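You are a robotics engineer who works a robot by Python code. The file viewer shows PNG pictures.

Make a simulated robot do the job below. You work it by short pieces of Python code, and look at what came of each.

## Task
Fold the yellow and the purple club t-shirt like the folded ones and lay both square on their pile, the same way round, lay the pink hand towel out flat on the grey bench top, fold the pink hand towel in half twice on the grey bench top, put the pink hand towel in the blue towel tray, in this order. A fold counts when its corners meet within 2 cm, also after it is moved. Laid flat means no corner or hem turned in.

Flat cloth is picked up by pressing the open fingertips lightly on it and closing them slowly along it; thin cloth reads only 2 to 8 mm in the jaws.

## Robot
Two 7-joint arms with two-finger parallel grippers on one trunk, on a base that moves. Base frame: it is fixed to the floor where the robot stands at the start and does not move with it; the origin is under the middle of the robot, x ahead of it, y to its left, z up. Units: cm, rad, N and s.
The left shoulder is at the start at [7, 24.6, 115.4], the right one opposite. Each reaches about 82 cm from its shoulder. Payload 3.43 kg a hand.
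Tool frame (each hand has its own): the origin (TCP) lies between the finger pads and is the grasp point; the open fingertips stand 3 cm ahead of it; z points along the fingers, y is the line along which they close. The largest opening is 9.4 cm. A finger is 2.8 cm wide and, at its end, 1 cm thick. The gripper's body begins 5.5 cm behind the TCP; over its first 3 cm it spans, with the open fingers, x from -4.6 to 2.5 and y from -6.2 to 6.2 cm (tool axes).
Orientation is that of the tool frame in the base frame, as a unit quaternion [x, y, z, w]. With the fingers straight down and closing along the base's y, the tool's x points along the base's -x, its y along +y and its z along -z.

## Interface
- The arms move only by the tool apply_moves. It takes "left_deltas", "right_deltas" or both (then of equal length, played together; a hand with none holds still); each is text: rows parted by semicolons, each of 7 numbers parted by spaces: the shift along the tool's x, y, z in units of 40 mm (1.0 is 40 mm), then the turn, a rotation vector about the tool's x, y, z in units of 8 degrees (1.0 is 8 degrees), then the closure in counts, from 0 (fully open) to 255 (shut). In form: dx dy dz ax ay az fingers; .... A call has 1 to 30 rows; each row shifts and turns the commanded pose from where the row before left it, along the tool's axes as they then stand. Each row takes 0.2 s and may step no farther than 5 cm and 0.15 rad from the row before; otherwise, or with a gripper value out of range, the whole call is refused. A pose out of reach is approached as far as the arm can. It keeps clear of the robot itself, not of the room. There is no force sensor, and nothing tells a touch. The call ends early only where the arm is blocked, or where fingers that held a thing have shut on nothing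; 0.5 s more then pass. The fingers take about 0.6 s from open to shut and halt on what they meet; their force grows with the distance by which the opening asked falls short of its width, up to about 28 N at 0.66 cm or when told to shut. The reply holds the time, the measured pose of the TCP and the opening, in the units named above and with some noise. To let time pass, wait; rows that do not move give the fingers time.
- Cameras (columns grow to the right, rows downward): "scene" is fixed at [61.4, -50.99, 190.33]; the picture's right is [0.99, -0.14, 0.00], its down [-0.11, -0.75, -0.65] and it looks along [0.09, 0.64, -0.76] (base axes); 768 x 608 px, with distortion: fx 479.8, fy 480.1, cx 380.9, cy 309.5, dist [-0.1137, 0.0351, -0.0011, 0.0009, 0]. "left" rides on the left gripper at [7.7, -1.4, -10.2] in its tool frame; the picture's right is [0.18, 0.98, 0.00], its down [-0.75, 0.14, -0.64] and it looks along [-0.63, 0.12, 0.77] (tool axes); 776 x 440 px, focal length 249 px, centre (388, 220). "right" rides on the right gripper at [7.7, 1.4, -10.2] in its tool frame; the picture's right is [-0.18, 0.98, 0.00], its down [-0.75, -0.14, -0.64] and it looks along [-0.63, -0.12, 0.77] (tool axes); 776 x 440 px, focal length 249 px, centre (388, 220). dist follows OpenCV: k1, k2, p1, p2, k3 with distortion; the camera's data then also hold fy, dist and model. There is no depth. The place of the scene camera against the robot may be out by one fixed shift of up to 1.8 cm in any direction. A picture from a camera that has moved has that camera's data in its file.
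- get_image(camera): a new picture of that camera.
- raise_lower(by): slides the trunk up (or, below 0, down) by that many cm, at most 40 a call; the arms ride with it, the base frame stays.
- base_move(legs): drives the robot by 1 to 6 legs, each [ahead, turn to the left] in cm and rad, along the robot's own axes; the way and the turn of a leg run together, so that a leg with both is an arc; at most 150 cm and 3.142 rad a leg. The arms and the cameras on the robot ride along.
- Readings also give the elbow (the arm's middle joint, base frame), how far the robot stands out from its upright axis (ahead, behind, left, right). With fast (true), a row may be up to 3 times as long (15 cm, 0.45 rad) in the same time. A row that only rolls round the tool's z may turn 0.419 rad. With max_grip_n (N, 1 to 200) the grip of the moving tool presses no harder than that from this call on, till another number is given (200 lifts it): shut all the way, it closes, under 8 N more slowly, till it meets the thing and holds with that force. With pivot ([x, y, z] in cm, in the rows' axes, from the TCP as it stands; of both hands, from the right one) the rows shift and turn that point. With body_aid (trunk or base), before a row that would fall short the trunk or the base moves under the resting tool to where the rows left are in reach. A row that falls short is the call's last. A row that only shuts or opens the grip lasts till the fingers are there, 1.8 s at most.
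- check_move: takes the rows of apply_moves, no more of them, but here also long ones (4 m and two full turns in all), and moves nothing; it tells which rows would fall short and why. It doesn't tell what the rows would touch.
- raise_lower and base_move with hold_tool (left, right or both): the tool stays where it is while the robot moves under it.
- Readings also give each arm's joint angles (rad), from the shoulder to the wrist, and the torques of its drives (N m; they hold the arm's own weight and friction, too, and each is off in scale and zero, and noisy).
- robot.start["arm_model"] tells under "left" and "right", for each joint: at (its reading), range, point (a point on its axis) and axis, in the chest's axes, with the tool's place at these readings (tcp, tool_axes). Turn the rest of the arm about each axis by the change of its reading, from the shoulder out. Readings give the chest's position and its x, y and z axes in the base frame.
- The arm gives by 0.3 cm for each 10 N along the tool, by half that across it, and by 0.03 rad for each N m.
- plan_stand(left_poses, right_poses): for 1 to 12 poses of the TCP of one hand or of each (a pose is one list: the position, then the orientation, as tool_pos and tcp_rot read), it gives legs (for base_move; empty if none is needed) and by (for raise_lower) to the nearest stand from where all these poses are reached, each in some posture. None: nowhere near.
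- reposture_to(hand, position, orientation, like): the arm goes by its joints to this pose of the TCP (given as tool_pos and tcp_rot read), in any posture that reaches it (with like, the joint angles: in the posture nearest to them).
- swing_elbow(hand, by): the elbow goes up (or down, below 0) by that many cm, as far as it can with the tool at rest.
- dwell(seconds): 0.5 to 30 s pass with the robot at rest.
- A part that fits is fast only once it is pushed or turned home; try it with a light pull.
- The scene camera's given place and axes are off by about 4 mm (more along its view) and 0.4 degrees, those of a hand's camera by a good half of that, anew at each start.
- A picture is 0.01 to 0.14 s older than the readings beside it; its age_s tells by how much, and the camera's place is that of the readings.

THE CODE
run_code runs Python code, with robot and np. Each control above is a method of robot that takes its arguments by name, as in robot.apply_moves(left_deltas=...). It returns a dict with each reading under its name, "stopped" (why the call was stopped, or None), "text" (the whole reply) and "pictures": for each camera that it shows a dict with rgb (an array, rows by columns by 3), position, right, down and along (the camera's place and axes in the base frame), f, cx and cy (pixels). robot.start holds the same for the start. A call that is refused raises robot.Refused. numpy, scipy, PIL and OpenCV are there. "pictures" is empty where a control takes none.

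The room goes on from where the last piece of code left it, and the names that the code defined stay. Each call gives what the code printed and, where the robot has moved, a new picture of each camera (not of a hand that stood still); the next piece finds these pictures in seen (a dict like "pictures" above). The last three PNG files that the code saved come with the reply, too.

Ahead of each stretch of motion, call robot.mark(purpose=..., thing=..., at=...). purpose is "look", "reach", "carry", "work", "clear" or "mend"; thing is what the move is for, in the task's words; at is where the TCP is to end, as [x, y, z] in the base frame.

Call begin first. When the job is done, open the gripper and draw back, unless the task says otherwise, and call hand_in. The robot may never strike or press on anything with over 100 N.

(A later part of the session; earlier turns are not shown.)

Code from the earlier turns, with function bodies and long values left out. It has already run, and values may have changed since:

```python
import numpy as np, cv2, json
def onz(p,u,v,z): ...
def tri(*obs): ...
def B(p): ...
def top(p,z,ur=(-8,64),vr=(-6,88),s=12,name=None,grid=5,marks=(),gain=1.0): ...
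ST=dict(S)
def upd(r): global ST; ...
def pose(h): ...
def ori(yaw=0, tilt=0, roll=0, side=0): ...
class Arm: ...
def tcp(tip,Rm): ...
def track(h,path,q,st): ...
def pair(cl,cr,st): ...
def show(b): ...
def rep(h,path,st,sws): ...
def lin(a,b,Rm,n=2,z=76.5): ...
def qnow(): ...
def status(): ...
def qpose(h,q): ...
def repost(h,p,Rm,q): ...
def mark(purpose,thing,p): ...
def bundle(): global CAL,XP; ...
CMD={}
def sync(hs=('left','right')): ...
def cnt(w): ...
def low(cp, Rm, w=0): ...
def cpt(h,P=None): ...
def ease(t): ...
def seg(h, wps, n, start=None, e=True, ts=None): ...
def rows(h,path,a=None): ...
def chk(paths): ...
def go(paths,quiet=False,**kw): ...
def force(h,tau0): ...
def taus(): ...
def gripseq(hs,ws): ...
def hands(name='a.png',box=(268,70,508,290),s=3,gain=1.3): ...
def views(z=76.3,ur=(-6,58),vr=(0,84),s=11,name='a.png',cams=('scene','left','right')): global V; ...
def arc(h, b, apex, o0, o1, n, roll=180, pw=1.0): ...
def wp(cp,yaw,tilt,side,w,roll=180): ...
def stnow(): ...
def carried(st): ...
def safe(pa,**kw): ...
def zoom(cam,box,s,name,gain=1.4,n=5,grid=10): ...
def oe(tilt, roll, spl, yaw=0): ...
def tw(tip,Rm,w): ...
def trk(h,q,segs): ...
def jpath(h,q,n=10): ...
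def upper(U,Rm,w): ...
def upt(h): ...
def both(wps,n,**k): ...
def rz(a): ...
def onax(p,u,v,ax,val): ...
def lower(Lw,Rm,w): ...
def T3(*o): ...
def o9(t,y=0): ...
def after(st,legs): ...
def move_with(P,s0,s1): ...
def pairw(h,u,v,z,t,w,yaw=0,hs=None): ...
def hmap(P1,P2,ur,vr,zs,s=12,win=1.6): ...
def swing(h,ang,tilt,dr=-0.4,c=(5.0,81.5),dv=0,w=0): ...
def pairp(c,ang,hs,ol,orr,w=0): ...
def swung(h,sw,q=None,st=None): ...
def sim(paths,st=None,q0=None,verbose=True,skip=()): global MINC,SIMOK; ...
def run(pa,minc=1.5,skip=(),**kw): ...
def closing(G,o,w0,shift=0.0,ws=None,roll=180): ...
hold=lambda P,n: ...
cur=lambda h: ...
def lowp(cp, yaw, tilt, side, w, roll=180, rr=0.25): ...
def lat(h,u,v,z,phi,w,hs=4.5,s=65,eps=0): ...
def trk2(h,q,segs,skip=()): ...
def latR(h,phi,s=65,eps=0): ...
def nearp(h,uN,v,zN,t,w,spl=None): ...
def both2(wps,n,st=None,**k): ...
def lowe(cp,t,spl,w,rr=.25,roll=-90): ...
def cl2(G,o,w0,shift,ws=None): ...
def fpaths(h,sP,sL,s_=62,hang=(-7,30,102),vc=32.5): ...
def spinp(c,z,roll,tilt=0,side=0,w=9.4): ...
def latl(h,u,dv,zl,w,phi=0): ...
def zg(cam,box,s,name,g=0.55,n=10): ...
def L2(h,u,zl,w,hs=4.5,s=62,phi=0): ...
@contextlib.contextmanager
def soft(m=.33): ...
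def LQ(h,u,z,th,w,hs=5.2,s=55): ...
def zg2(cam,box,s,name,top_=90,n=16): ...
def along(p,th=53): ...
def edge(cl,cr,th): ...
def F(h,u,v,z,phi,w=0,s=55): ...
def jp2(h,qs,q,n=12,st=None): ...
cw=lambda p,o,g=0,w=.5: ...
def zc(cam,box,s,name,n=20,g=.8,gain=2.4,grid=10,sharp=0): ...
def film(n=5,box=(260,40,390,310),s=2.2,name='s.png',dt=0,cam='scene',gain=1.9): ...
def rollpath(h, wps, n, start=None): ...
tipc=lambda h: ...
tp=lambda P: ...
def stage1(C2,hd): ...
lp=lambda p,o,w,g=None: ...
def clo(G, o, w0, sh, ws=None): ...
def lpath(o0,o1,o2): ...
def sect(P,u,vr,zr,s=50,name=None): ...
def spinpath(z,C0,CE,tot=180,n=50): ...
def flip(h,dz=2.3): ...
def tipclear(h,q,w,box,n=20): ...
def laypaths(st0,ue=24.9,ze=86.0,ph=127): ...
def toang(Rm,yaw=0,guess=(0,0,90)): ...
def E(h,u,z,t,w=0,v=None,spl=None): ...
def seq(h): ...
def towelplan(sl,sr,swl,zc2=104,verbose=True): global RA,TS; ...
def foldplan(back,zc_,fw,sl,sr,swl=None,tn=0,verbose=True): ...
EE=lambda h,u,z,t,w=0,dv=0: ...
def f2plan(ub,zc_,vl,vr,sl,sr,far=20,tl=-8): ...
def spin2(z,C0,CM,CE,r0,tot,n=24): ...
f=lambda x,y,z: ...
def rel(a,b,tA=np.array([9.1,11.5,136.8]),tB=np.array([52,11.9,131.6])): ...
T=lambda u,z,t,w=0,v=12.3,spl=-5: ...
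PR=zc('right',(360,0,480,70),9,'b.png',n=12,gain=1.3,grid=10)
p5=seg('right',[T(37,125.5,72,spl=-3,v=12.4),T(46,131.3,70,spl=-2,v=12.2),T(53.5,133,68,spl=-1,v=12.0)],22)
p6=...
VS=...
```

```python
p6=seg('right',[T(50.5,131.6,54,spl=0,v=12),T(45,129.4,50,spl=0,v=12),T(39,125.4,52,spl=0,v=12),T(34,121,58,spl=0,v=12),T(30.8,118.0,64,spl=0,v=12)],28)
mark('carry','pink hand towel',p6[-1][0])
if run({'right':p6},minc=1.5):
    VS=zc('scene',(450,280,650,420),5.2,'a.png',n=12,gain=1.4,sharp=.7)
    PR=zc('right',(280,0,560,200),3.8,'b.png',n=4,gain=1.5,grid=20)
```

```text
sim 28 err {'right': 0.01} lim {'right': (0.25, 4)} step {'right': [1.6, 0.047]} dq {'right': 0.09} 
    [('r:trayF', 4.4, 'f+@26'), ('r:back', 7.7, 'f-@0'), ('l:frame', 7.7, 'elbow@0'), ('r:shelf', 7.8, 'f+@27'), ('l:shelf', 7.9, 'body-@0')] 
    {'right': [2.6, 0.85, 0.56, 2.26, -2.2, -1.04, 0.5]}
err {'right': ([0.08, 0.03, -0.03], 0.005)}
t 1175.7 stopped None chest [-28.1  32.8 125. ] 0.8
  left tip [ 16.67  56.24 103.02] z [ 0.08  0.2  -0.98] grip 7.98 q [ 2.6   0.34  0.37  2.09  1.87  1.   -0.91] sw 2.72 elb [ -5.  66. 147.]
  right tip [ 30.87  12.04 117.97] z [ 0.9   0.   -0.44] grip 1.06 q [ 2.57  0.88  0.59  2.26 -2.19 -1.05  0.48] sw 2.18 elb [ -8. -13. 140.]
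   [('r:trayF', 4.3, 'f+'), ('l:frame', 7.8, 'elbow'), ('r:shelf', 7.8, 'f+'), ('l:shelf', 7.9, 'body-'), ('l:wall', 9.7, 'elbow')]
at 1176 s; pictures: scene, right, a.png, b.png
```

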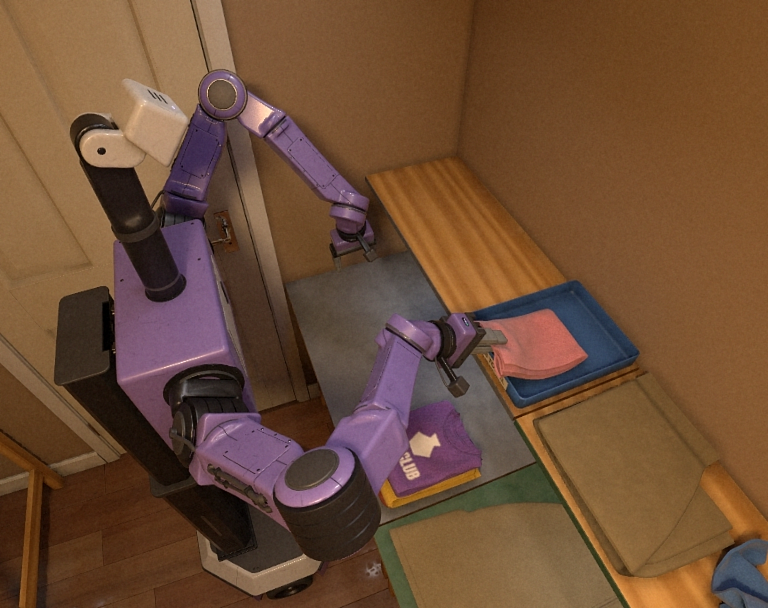

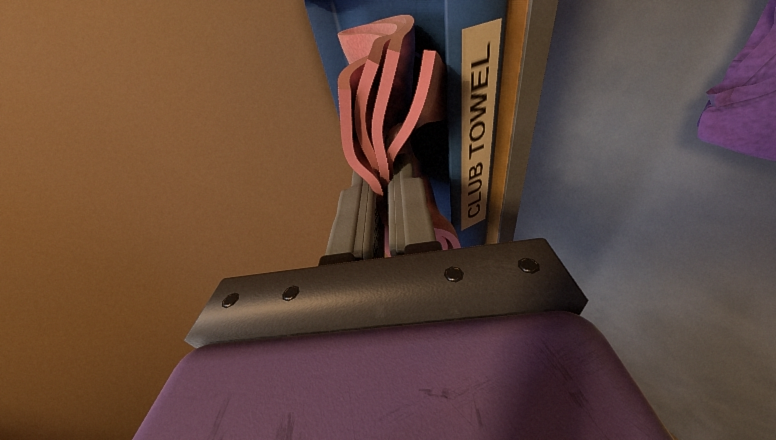

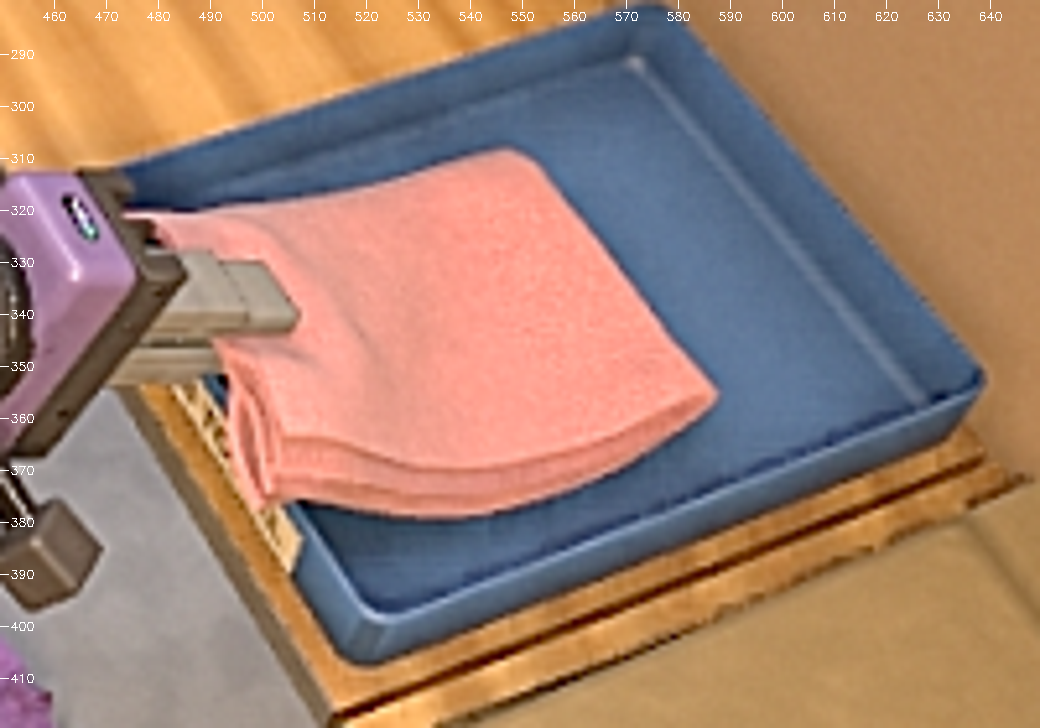

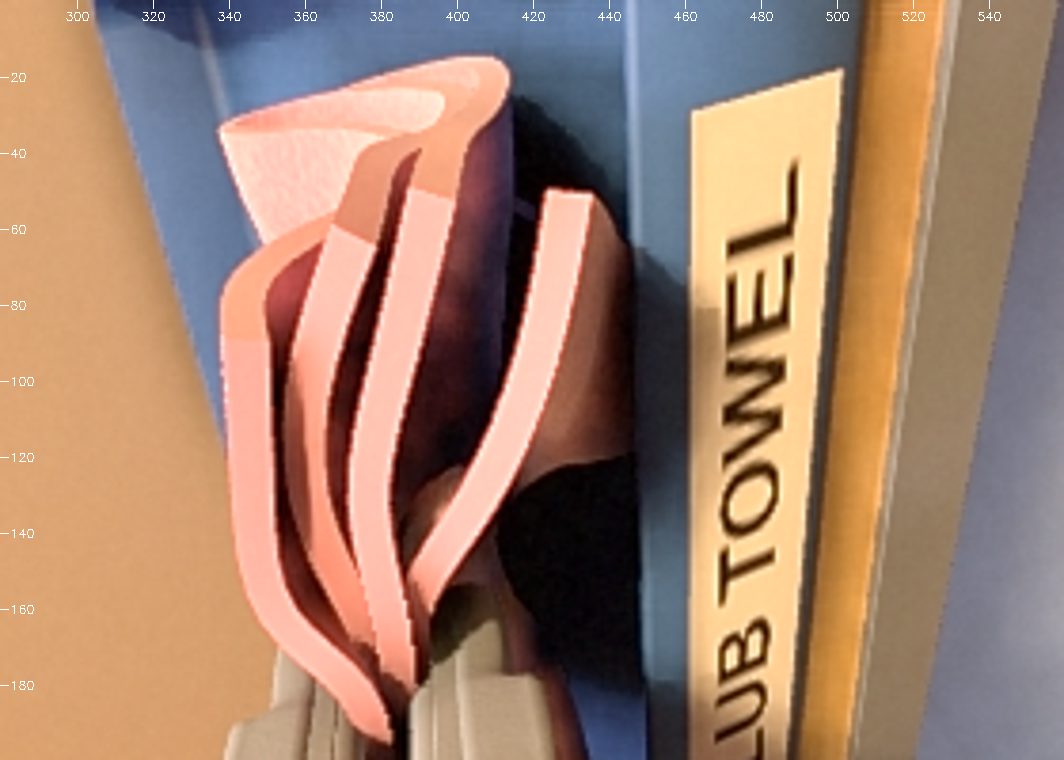

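```python
PR=zc('right',(320,5,470,135),7,'b.png',n=25,gain=2.6,g=.55,grid=10)
print(B(PR['position']).round(1))
print([B(onz(PR,x,y,110.7)).round(1) for x,y in((416,53),(421,56),(445,70),(445,120))])
for nm,a,b in(('far loop',(337.5,34),(587,355.5)),('L1 corner',(429,50),(498,377.5)),('L4 corner',(344,89),(504,363)),('L2 corner',(393,50),(503,374))):
    X,e=tri((PR,*a),(VS,*b)); print(nm,B(X).round(1),e)
print(B(onz(VS,547,309,113.5)).round(1))
```

```text
[ 18.3   4.3 122.4]
[array([ 38.1,   7.2, 110.7]), array([ 37.4,   7.4, 110.7]), array([ 34.5,   8.1, 110.7]), array([ 34.7,  11.6, 110.7])]
far loop [ 47.6   5.1 113.5] [0.16, 0.16]
L1 corner [ 27.2   5.6 116.6] [0.06, 0.06]
L4 corner [ 28.1   6.2 119.7] [0.03, 0.03]
L2 corner [ 27.9   5.4 117.6] [0.05, 0.05]
[ 46.7  17.9 113.5]
at 1176 s; pictures: b.png
```

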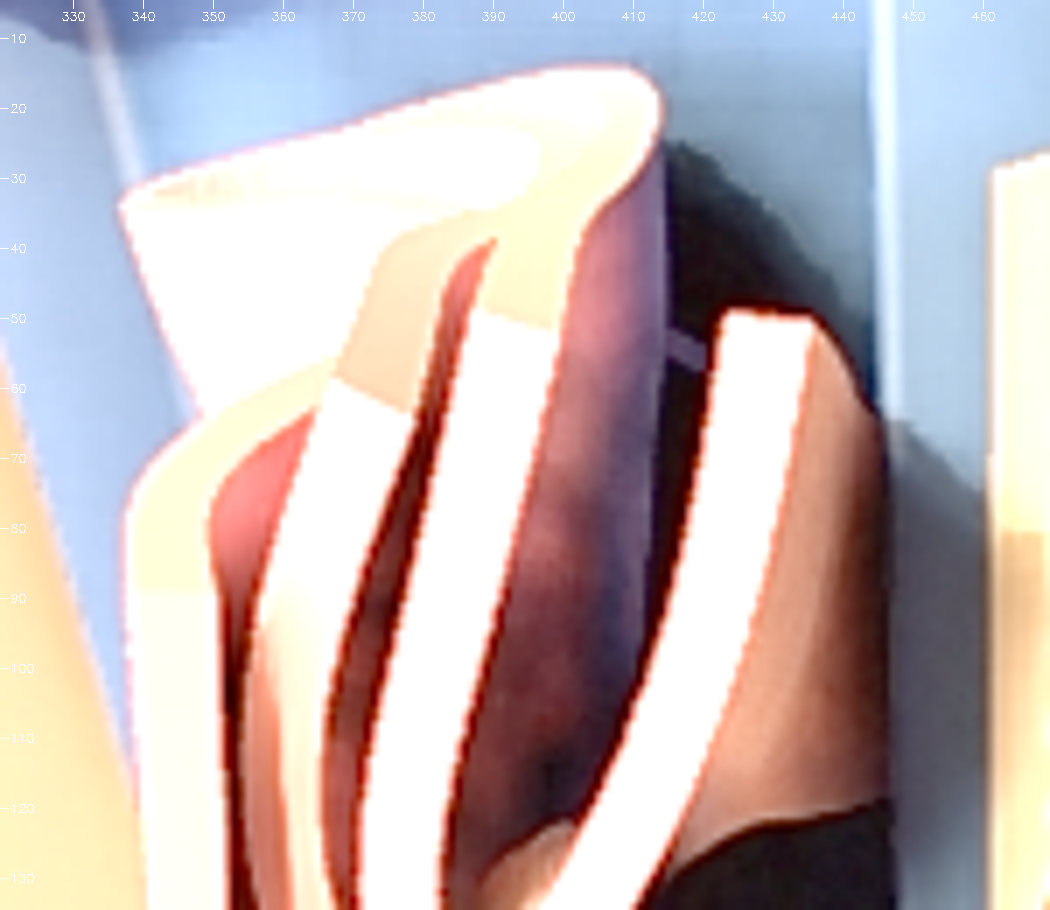

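```python
for tl in(64,55):
    p7=seg('right',[T(25.8,117.6,tl,spl=0,v=12)],8)
    with soft(): q=sim({'right':p7})
s0=stnow()
for ub in(0,3):
    s1=after(s0,[[ub,0]])
    for ro in(-180,0):
        print('== base',ub,'roll',ro)
        pa=seg('right',[T(24,124,40,5,spl=0),tw([38,12,119],ori(0,22,-90+(ro+90)*.8,0),9.4),lp([40,12,112.1],(0,22,0,ro),9.4)],25,start=move_with(p7[-1],s0,s1))
        pb=seg('right',[lp([51.5,12,112.1],(0,42,0,ro),9.4)],14,start=pa[-1])
        with soft(): q1=sim({'right':pa},s1,q,skip=('r:shelf',)); sim({'right':pb},s1,q1,skip=('r:shelf',))
```

```text
sim 8 err {'right': 0.01} lim {'right': (0.07, 4)} step {'right': [0.8, 0]} dq {'right': 0.03} 
    [('r:trayF', 4.7, 'f+@0'), ('l:frame', 7.8, 'elbow@0'), ('l:shelf', 7.9, 'body-@0'), ('r:shelf', 8.0, 'f+@0'), ('l:wall', 9.7, 'elbow@0')] 
    {'right': [2.67, 0.98, 0.54, 2.45, -2.18, -1.18, 0.53]}
sim 8 err {'right': 0.01} lim {'right': (0.14, 4)} step {'right': [0.8, 0.026]} dq {'right': 0.05} 
    [('r:trayF', 4.7, 'f+@0'), ('l:frame', 7.8, 'elbow@0'), ('l:shelf', 7.9, 'body-@0'), ('r:shelf', 8.0, 'f+@0'), ('l:wall', 9.7, 'elbow@0')] 
    {'right': [2.74, 0.92, 0.54, 2.37, -1.89, -1.08, 0.33]}
== base 0 roll -180
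sim 25 err {'right': 0.01} lim {'right': (0.07, 1)} step {'right': [1.8, 0.112]} dq {'right': 0.15} 
    [('r:trayF', 5.8, 'body+@24'), ('r:trayL', 6.3, 'f-@24'), ('r:trayR', 6.8, 'f+@24'), ('l:frame', 7.8, 'elbow@0'), ('l:shelf', 7.9, 'body-@0')] 
    {'right': [2.08, 0.56, 1.0, 1.31, -0.95, -1.32, -2.1]}
sim 14 err {'right': 0.01} lim {'right': (0.77, 7)} step {'right': [1.0, 0.033]} dq {'right': 0.04} 
    [('r:trayF', 5.9, 'body-@0'), ('r:trayL', 6.0, 'body-@13'), ('r:trayR', 6.3, 'body+@13'), ('r:back', 7.7, 'cam@13'), ('l:frame', 7.8, 'elbow@0')] 
    {'right': [1.92, 0.41, 1.01, 0.99, -1.26, -0.92, -2.23]}
== base 0 roll 0
sim 25 err {'right': 0.01} lim {'right': (0.07, 1)} step {'right': [1.8, 0.112]} dq {'right': 0.14} 
    [('r:trayF', 5.2, 'cam@24'), ('r:trayL', 6.3, 'f+@24'), ('r:trayR', 6.8, 'f-@24'), ('l:frame', 7.8, 'elbow@0'), ('l:shelf', 7.9, 'body-@0')] 
    {'right': [2.32, 0.34, 0.53, 1.31, -0.56, -1.03, 0.8]}
sim 14 err {'right': 0.01} lim {'right': (0.62, 2)} step {'right': [1.0, 0.033]} dq {'right': 0.03} 
    [('r:trayF', 3.4, 'cam@7'), ('r:trayL', 6.1, 'f+@13'), ('r:trayR', 6.5, 'f-@13'), ('l:frame', 7.8, 'elbow@0'), ('l:shelf', 7.9, 'body-@0')] 
    {'right': [2.1, 0.22, 0.51, 0.99, -0.78, -0.67, 0.73]}
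== base 3 roll -180
sim 25 err {'right': 0.01} lim {'right': (0.0, 1)} step {'right': [1.9, 0.115]} dq {'right': 0.15} 
    [('l:shelf', 5.2, 'f-@0'), ('r:trayF', 5.8, 'body+@24'), ('r:trayL', 6.3, 'f-@24'), ('r:trayR', 6.8, 'f+@24'), ('l:frame', 7.7, 'elbow@0')] 
    {'right': [2.15, 0.63, 0.97, 1.47, -0.98, -1.31, -2.02]}
sim 14 err {'right': 0.01} lim {'right': (0.82, 1)} step {'right': [1.0, 0.033]} dq {'right': 0.04} 
    [('l:shelf', 5.2, 'f-@0'), ('r:trayF', 5.9, 'body-@0'), ('r:trayL', 6.0, 'body-@13'), ('r:trayR', 6.3, 'body+@13'), ('r:back', 7.7, 'cam@13')] 
    {'right': [1.99, 0.5, 0.98, 1.2, -1.36, -0.92, -2.09]}
== base 3 roll 0
sim 25 err {'right': 0.01} lim {'right': (0.0, 1)} step {'right': [1.9, 0.115]} dq {'right': 0.14} 
    [('l:shelf', 5.2, 'f-@0'), ('r:trayF', 5.2, 'cam@24'), ('r:trayL', 6.3, 'f+@24'), ('r:trayR', 6.8, 'f-@24'), ('l:frame', 7.7, 'elbow@0')] 
    {'right': [2.4, 0.39, 0.51, 1.47, -0.64, -0.99, 0.87]}
sim 14 err {'right': 0.01} lim {'right': (0.57, 1)} step {'right': [1.0, 0.033]} dq {'right': 0.04} 
    [('r:trayF', 3.4, 'cam@7'), ('l:shelf', 5.2, 'f-@0'), ('r:trayL', 6.1, 'f+@13'), ('r:trayR', 6.5, 'f-@13'), ('l:frame', 7.7, 'elbow@0')] 
    {'right': [2.22, 0.27, 0.47, 1.21, -0.91, -0.61, 0.86]}
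at 1176 s; pictures: none, as the robot has not moved
```

```python
p7=seg('right',[T(25.8,117.7,56,spl=0,v=12)],9)
mark('mend','pink hand towel',p7[-1][0])
if run({'right':p7},minc=1.5):
    VS=zc('scene',(450,290,620,420),6,'a.png',n=16,gain=1.35,sharp=.8)
    PR=zc('right',(300,5,470,150),6.4,'b.png',n=16,gain=1.7,g=.6,grid=10)
```

```text
sim 9 err {'right': 0.01} lim {'right': (0.13, 4)} step {'right': [0.7, 0.02]} dq {'right': 0.04} 
    [('r:trayF', 4.7, 'f+@0'), ('l:frame', 7.8, 'elbow@0'), ('l:shelf', 7.9, 'body-@0'), ('r:shelf', 8.0, 'f+@0'), ('l:wall', 9.7, 'elbow@0')] 
    {'right': [2.74, 0.92, 0.54, 2.38, -1.92, -1.09, 0.35]}
err {'right': ([0.04, -0.01, -0.01], 0.003)}
t 1178.0 stopped None chest [-28.1  32.8 125. ] 0.8
  left tip [ 16.67  56.22 103.03] z [ 0.08  0.2  -0.98] grip 7.98 q [ 2.6   0.34  0.37  2.09  1.87  1.   -0.91] sw 2.72 elb [ -5.  66. 147.]
  right tip [ 25.84  11.99 117.69] z [ 0.83  0.   -0.56] grip 1.06 q [ 2.68  0.98  0.61  2.38 -1.91 -1.14  0.32] sw 2.11 elb [-10. -15. 140.]
   [('l:frame', 7.7, 'elbow'), ('l:shelf', 7.9, 'body-'), ('r:trayF', 9.0, 'f+'), ('l:wall', 9.6, 'elbow'), ('r:shelf', 11.4, 'f+')]
at 1178 s; pictures: scene, right, a.png, b.png
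```

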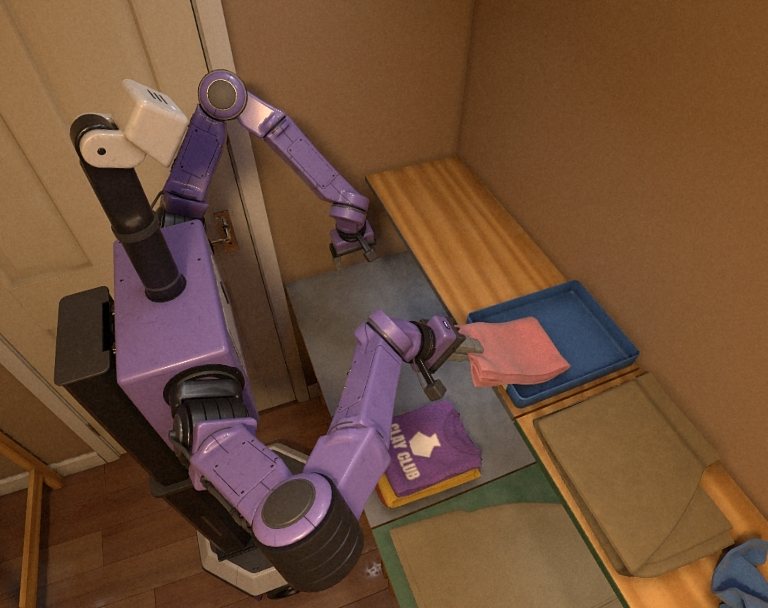

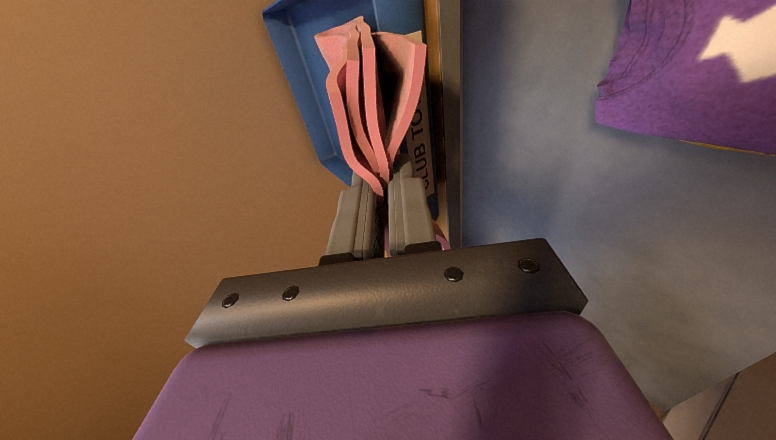

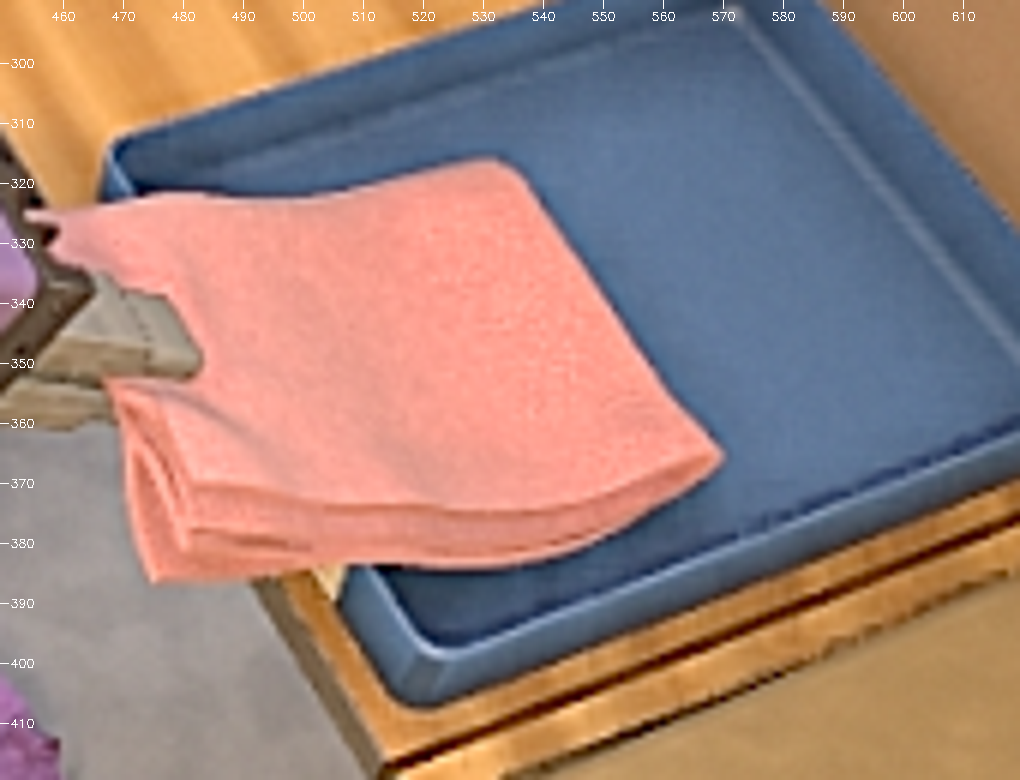

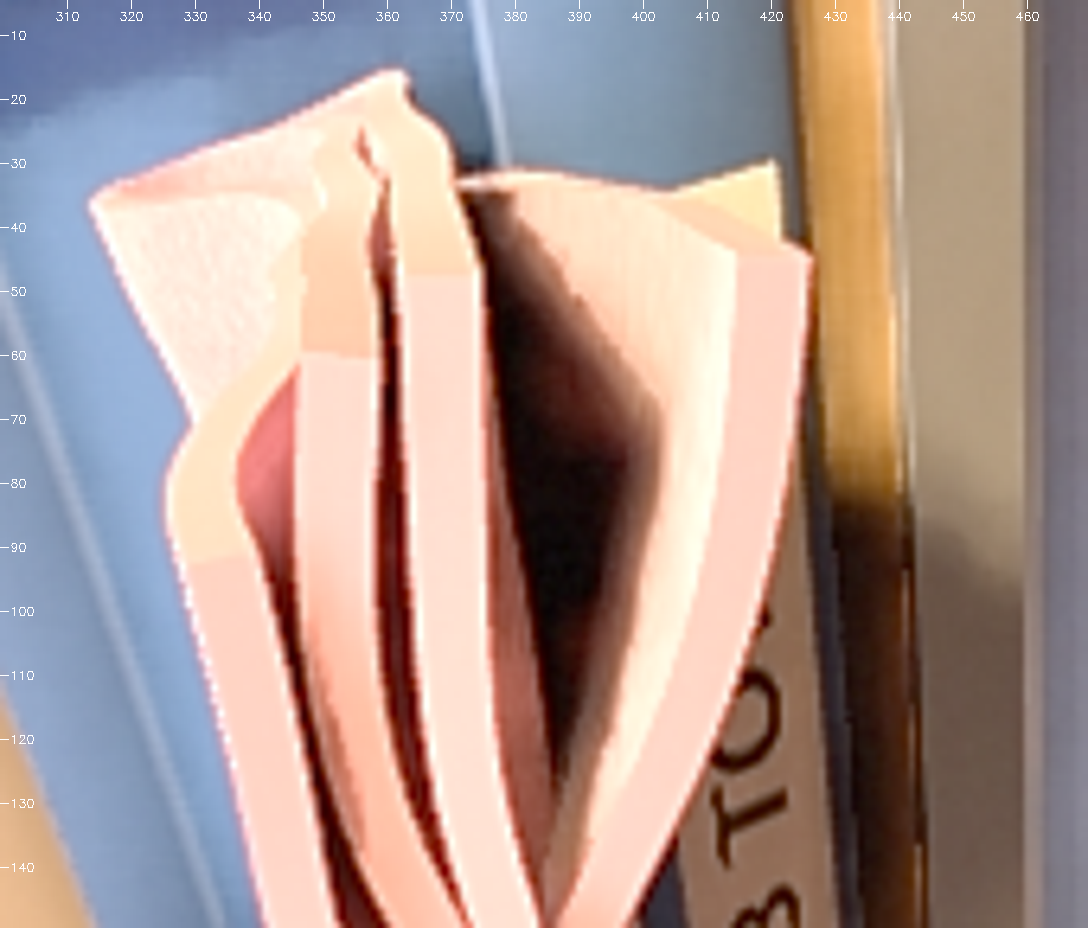

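```python
R56=oe(56,-90,0)
r1=seg('right',[T(26.2,116.4,56,spl=0,v=12)],4)
U=tipc('right')*0+np.array([26.2,12,116.4])+.55*np.array([np.cos(np.radians(56)),0,np.sin(np.radians(56))])
r2=seg('right',[upper(U+[.35,0,.7],R56,3.2),upper(U+[.6,0,1.8],oe(54,-90,0),9.2)],9,start=r1[-1],ts=[0,.35,1],e=False)
r3=seg('right',[T(24.3,121,42,9.2,spl=0,v=12),T(27,127,32,9.2,spl=0,v=12)],9,start=r2[-1])
with soft(): sim({'right':r1+r2+r3})
for P in (r1+r2+r3)[3::2]:
    n=P[1][:,1]*np.sign(P[1][2,1]); tip=P[0]+3*P[1][:,2]; print('low',(tip-n*P[2]/2).round(1),'up',(tip+n*P[2]/2).round(1))
```

```text
sim 22 err {'right': 0} lim {'right': (0.09, 4)} step {'right': [1.9, 0.059]} dq {'right': 0.18} 
    [('l:frame', 7.7, 'elbow@0'), ('l:shelf', 7.9, 'body-@0'), ('r:trayF', 8.1, 'f-@3'), ('l:wall', 9.6, 'elbow@0'), ('r:shelf', 10.3, 'f+@3')] 
    {'right': [2.75, 0.76, 0.78, 1.88, -0.84, -1.36, -0.31]}
low [ 26.2  12.  116.4] up [ 26.2  12.  116.4]
low [ 25.5  12.  115.5] up [ 26.7  12.  117.2]
low [ 24.7  12.  114.4] up [ 27.   12.  117.8]
low [ 23.6  12.  113.3] up [ 27.2  12.  118.3]
low [ 22.4  12.  111.9] up [ 27.2  12.  118.6]
low [ 21.6  12.  112. ] up [ 27.2  12.  119.3]
low [ 21.2  12.  115. ] up [ 27.4  12.  121.8]
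low [ 20.9  12.  118.9] up [ 27.9  12.  124.9]
low [ 22.   12.  122.4] up [ 29.5  12.  127.7]
low [ 23.1  12.  124.6] up [ 30.9  12.  129.4]
at 1178 s; pictures: none, as the robot has not moved
```

```python
mark('clear','pink hand towel',r3[-1][0])
if run({'right':r1+r2},minc=1.5,quiet=True):
    VS=zc('scene',(440,290,610,420),6,'a.png',n=10,gain=1.35,sharp=.8)
```

```text
sim 13 err {'right': 0} lim {'right': (0.09, 4)} step {'right': [0.5, 0.006]} dq {'right': 0.02} 
    [('l:frame', 7.7, 'elbow@0'), ('l:shelf', 7.9, 'body-@0'), ('r:trayF', 8.1, 'f-@3'), ('l:wall', 9.6, 'elbow@0'), ('r:shelf', 10.3, 'f+@3')] 
    {'right': [2.65, 0.99, 0.58, 2.42, -1.95, -1.16, 0.37]}
at 1183 s; pictures: scene, right, a.png
```

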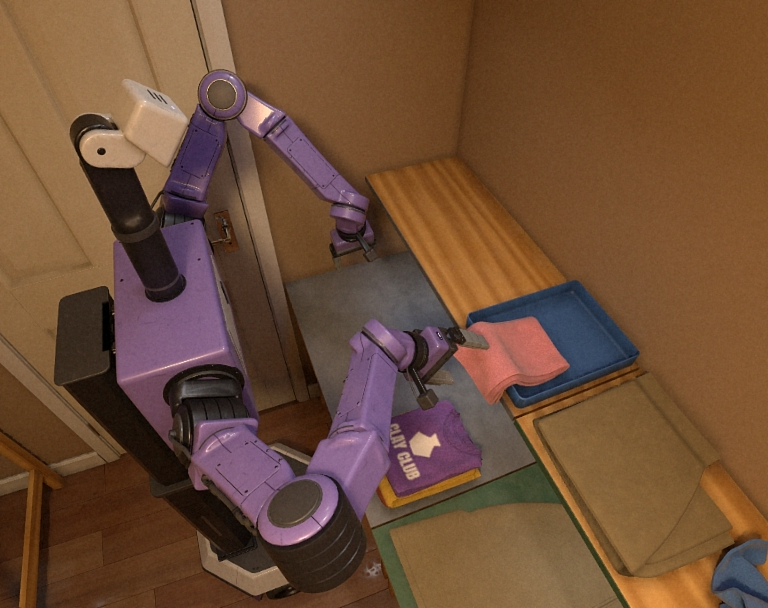

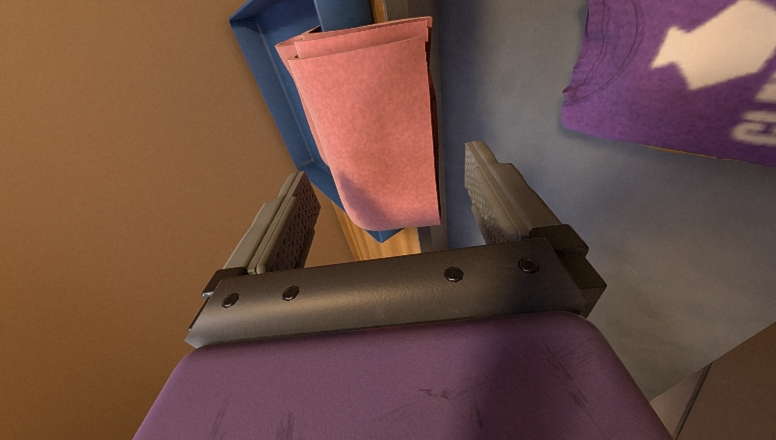

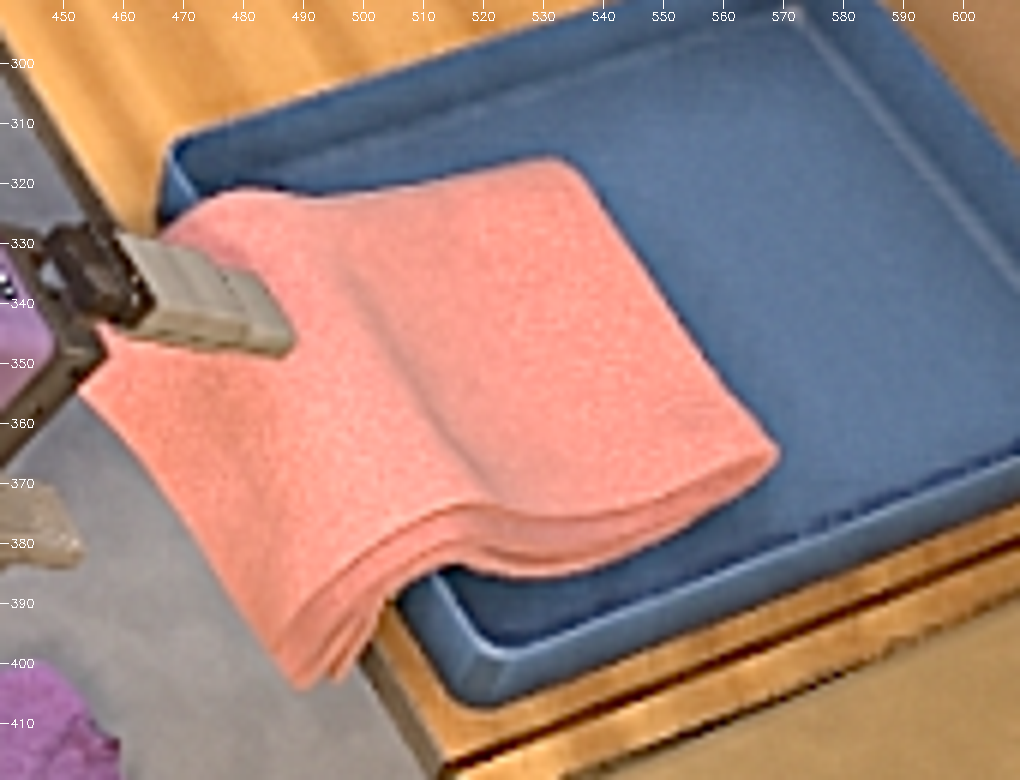

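```python
pa=seg('right',[T(24.3,121,42,9.2,spl=0,v=12),tw([30,11.5,125.5],ori(0,28,-115,0),8),tw([38,11,121],ori(0,18,-168,0),6),lp([39.3,11,116],(0,14,0,-180),5.5)],26)
mark('reach','pink hand towel',[38.6,11,115.2])
if run({'right':pa},minc=1.5,skip=('r:shelf',)):
    PR=zc('right',(200,20,580,260),2.8,'a.png',n=8,gain=1.5,grid=20)
    top(PR,112.3,(28,50),(0,24),36,'b.png',grid=2)
```

```text
sim 26 err {'right': 0.01} lim {'right': (0.1, 4)} step {'right': [1.7, 0.115]} dq {'right': 0.14} 
    [('l:frame', 7.7, 'elbow@0'), ('l:shelf', 7.9, 'body-@0'), ('r:trayR', 8.4, 'f+@25'), ('r:trayF', 8.8, 'f-@0'), ('r:trayL', 9.5, 'f-@25')] 
    {'right': [2.06, 0.5, 1.09, 1.1, -0.73, -1.62, -2.13]}
err {'right': ([0.06, 0.03, -0.08], 0.002)}
t 1188.2 stopped None chest [-28.1  32.8 125. ] 0.8
  left tip [ 16.67  56.22 103.03] z [ 0.08  0.2  -0.98] grip 7.98 q [ 2.6   0.34  0.37  2.09  1.87  1.   -0.91] sw 2.72 elb [ -5.  66. 147.]
  right tip [ 39.36  11.03 116.21] z [ 0.24  0.   -0.97] grip 5.61 q [ 2.02  0.52  1.15  1.11 -0.77 -1.66 -2.1 ] sw 1.95 elb [  4.  -3. 136.]
   [('l:frame', 7.8, 'elbow'), ('l:shelf', 7.9, 'body-'), ('r:trayR', 8.4, 'f+'), ('r:trayF', 8.9, 'f+'), ('r:trayL', 9.4, 'f-')]
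at 1188 s; pictures: scene, right, a.png, b.png
```

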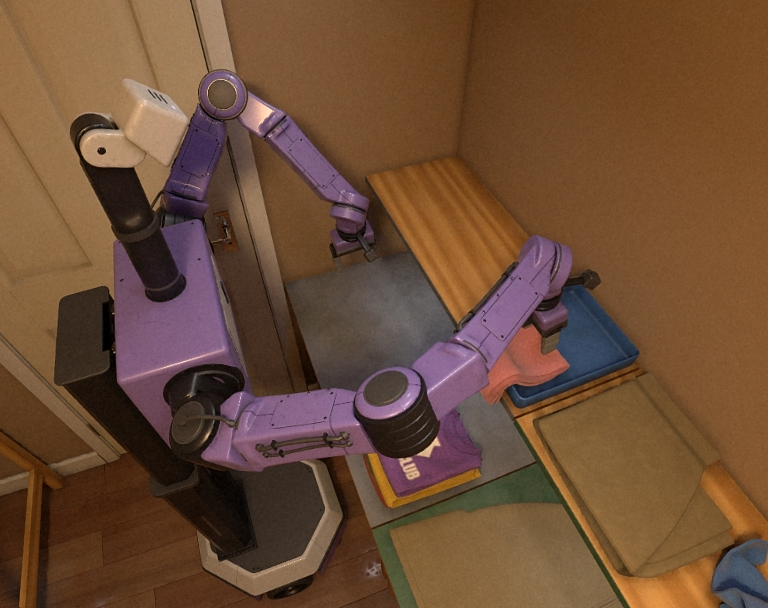

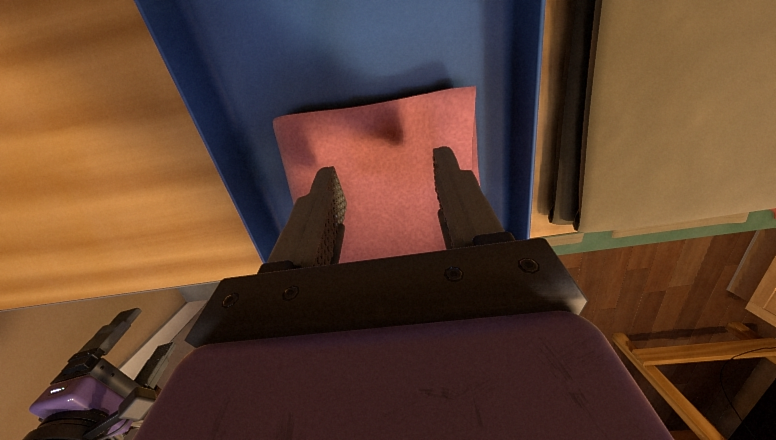

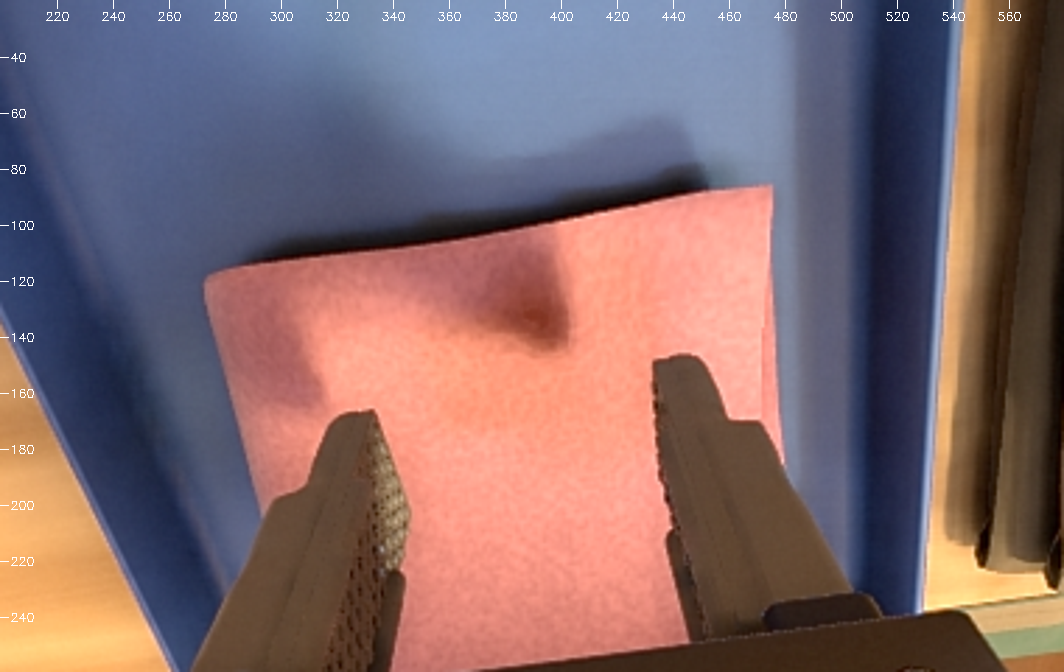

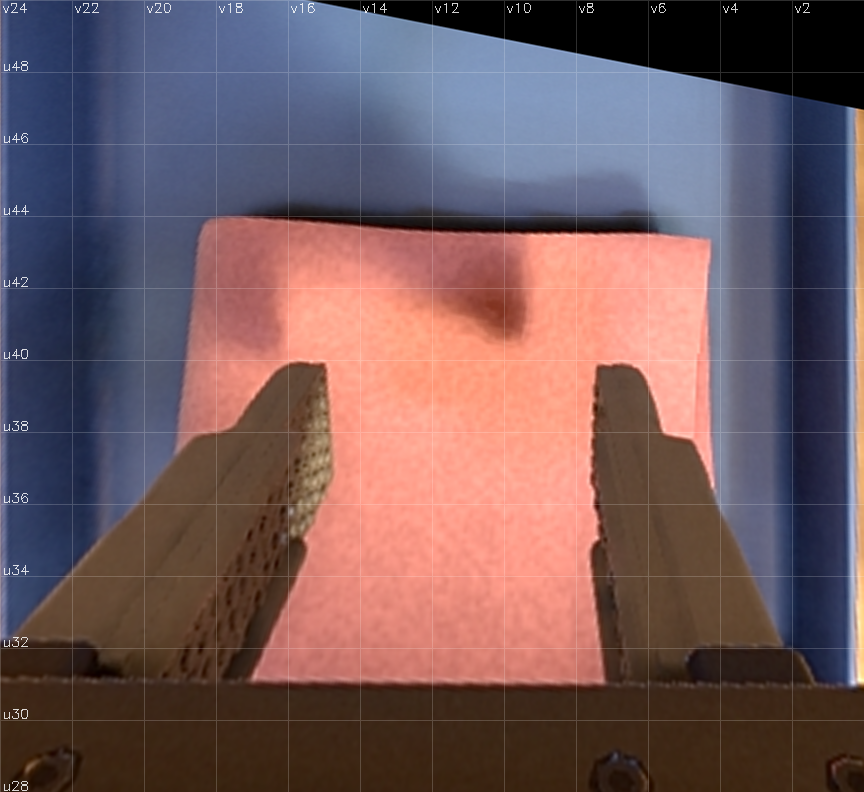

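```python
OP=(0,10,0,-180); zp=112.0
pa=seg('right',[lp([39.7,11,113.5],OP,5.5),lp([39.7,11,zp],OP,5.5)],8,ts=[0,.5,1])
if run({'right':pa},minc=1.5,skip=('r:shelf',),quiet=True):
    print('dz',np.mean([(upd(robot.dwell(seconds=0.5)) and pose('right')[0]-CMD['right'][0]) for i in range(1)],0).round(2))
    PR=zc('right',(200,20,580,260),2.8,'a.png',n=8,gain=1.6,grid=20)
    VS=zc('scene',(470,300,610,420),7,'b.png',n=10,gain=1.35,sharp=.8)
```

```text
sim 8 err {'right': 0.01} lim {'right': (0.85, 7)} step {'right': [0.8, 0.023]} dq {'right': 0.03} 
    [('r:trayR', 5.9, 'f+@7'), ('r:trayL', 7.2, 'f-@7'), ('r:trayF', 7.3, 'body+@7'), ('l:frame', 7.8, 'elbow@0'), ('l:shelf', 7.9, 'body-@0')] 
    {'right': [1.94, 0.47, 1.15, 1.02, -0.74, -1.66, -2.15]}
dz [-0.01  0.07  0.03]
at 1191 s; pictures: scene, right, a.png, b.png
```

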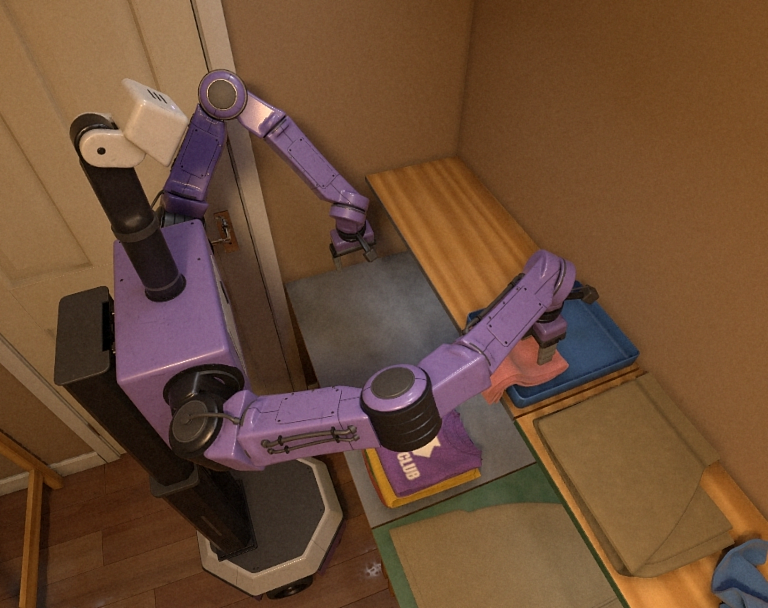

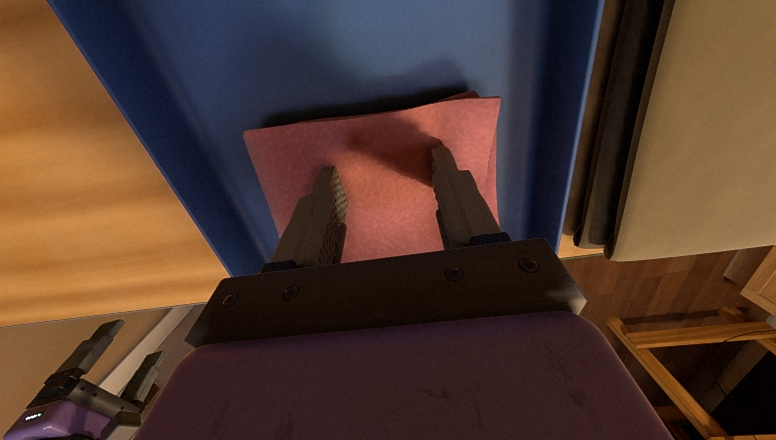

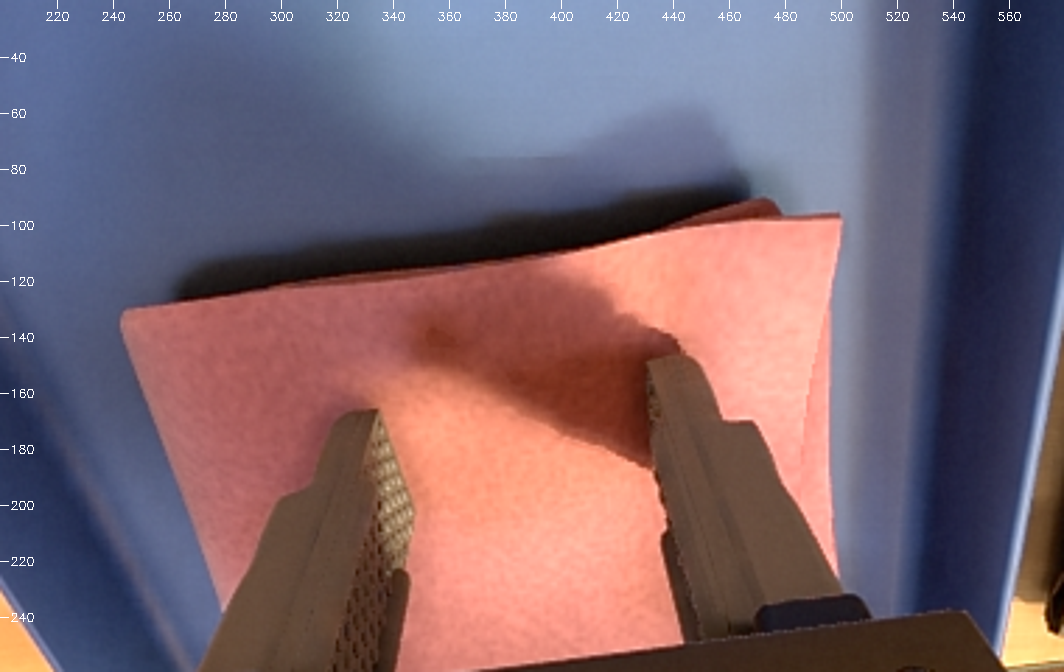

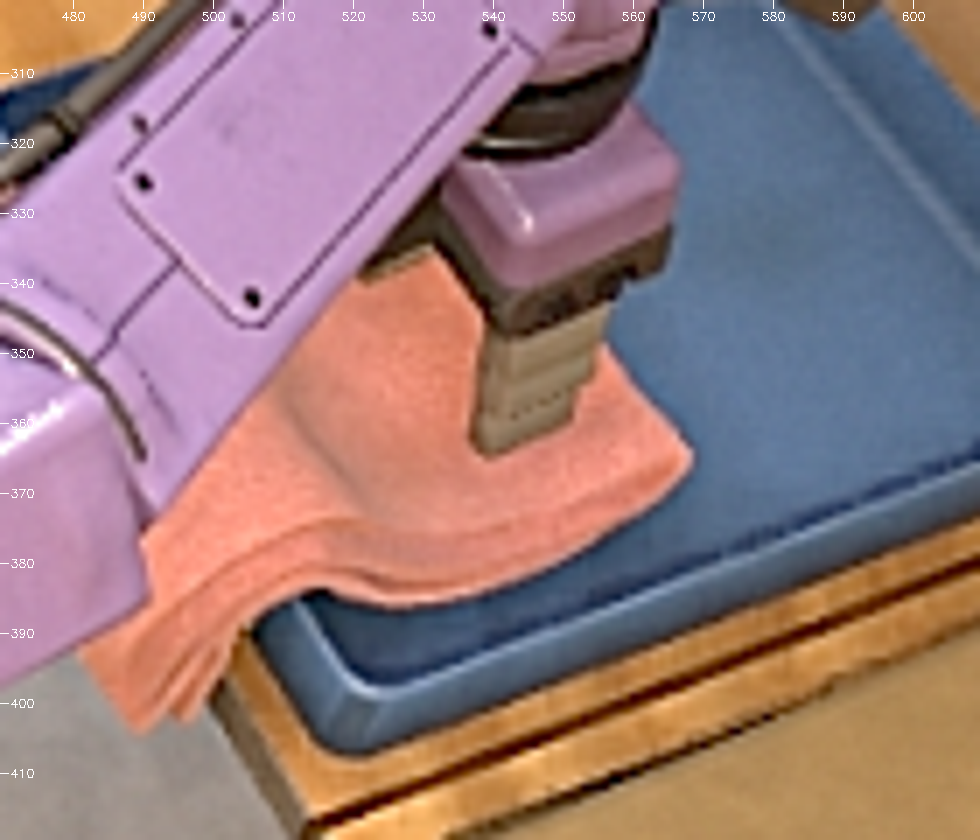

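```python
print('bot',B(onz(PR,476,92,111.3)).round(1),'top',B(tri((PR,499,97),(VS,568,365))[0]).round(1))
zp=111.85
pa=[lp([39.7,11,zp],OP,5.5)]; pa+=seg('right',[lp([43.7,11.1,zp],(0,18,0,-180),5.5)],8,start=pa[-1])
mark('carry','pink hand towel',[49,11.4,114.6])
if run({'right':pa},minc=1.5,skip=('r:shelf',)):
    PR=zc('right',(200,20,580,260),2.8,'a.png',n=8,gain=1.6,grid=20)
    VS=zc('scene',(470,290,630,420),6.4,'b.png',n=10,gain=1.35,sharp=.8)
```

```text
bot [ 43.4   5.2 111.3] top [ 43.1   4.6 113. ]
sim 9 err {'right': 0.01} lim {'right': (0.77, 7)} step {'right': [0.6, 0.023]} dq {'right': 0.03} 
    [('r:trayR', 5.8, 'f+@0'), ('r:trayL', 7.1, 'f-@8'), ('r:trayF', 7.2, 'body+@0'), ('l:frame', 7.7, 'elbow@0'), ('l:shelf', 7.9, 'body-@0')] 
    {'right': [1.91, 0.43, 1.15, 0.94, -0.87, -1.49, -2.23]}
err {'right': ([-0.1, 0.05, 0.05], 0.01)}
t 1192.9 stopped None chest [-28.2  32.8 125. ] 0.8
  left tip [ 16.59  56.24 103.08] z [ 0.08  0.21 -0.97] grip 7.98 q [ 2.6   0.34  0.37  2.09  1.87  1.   -0.91] sw 2.72 elb [ -5.  66. 147.]
  right tip [ 43.57  11.15 112.26] z [ 0.3  -0.   -0.95] grip 5.42 q [ 1.9   0.43  1.17  0.93 -0.88 -1.52 -2.22] sw 1.95 elb [  6.  -1. 133.]
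   [('r:trayR', 6.0, 'f+'), ('r:shelf', 6.4, 'f+'), ('r:trayL', 7.0, 'f-'), ('l:frame', 7.7, 'elbow'), ('l:shelf', 8.0, 'body-')]
at 1193 s; pictures: scene, right, a.png, b.png
```

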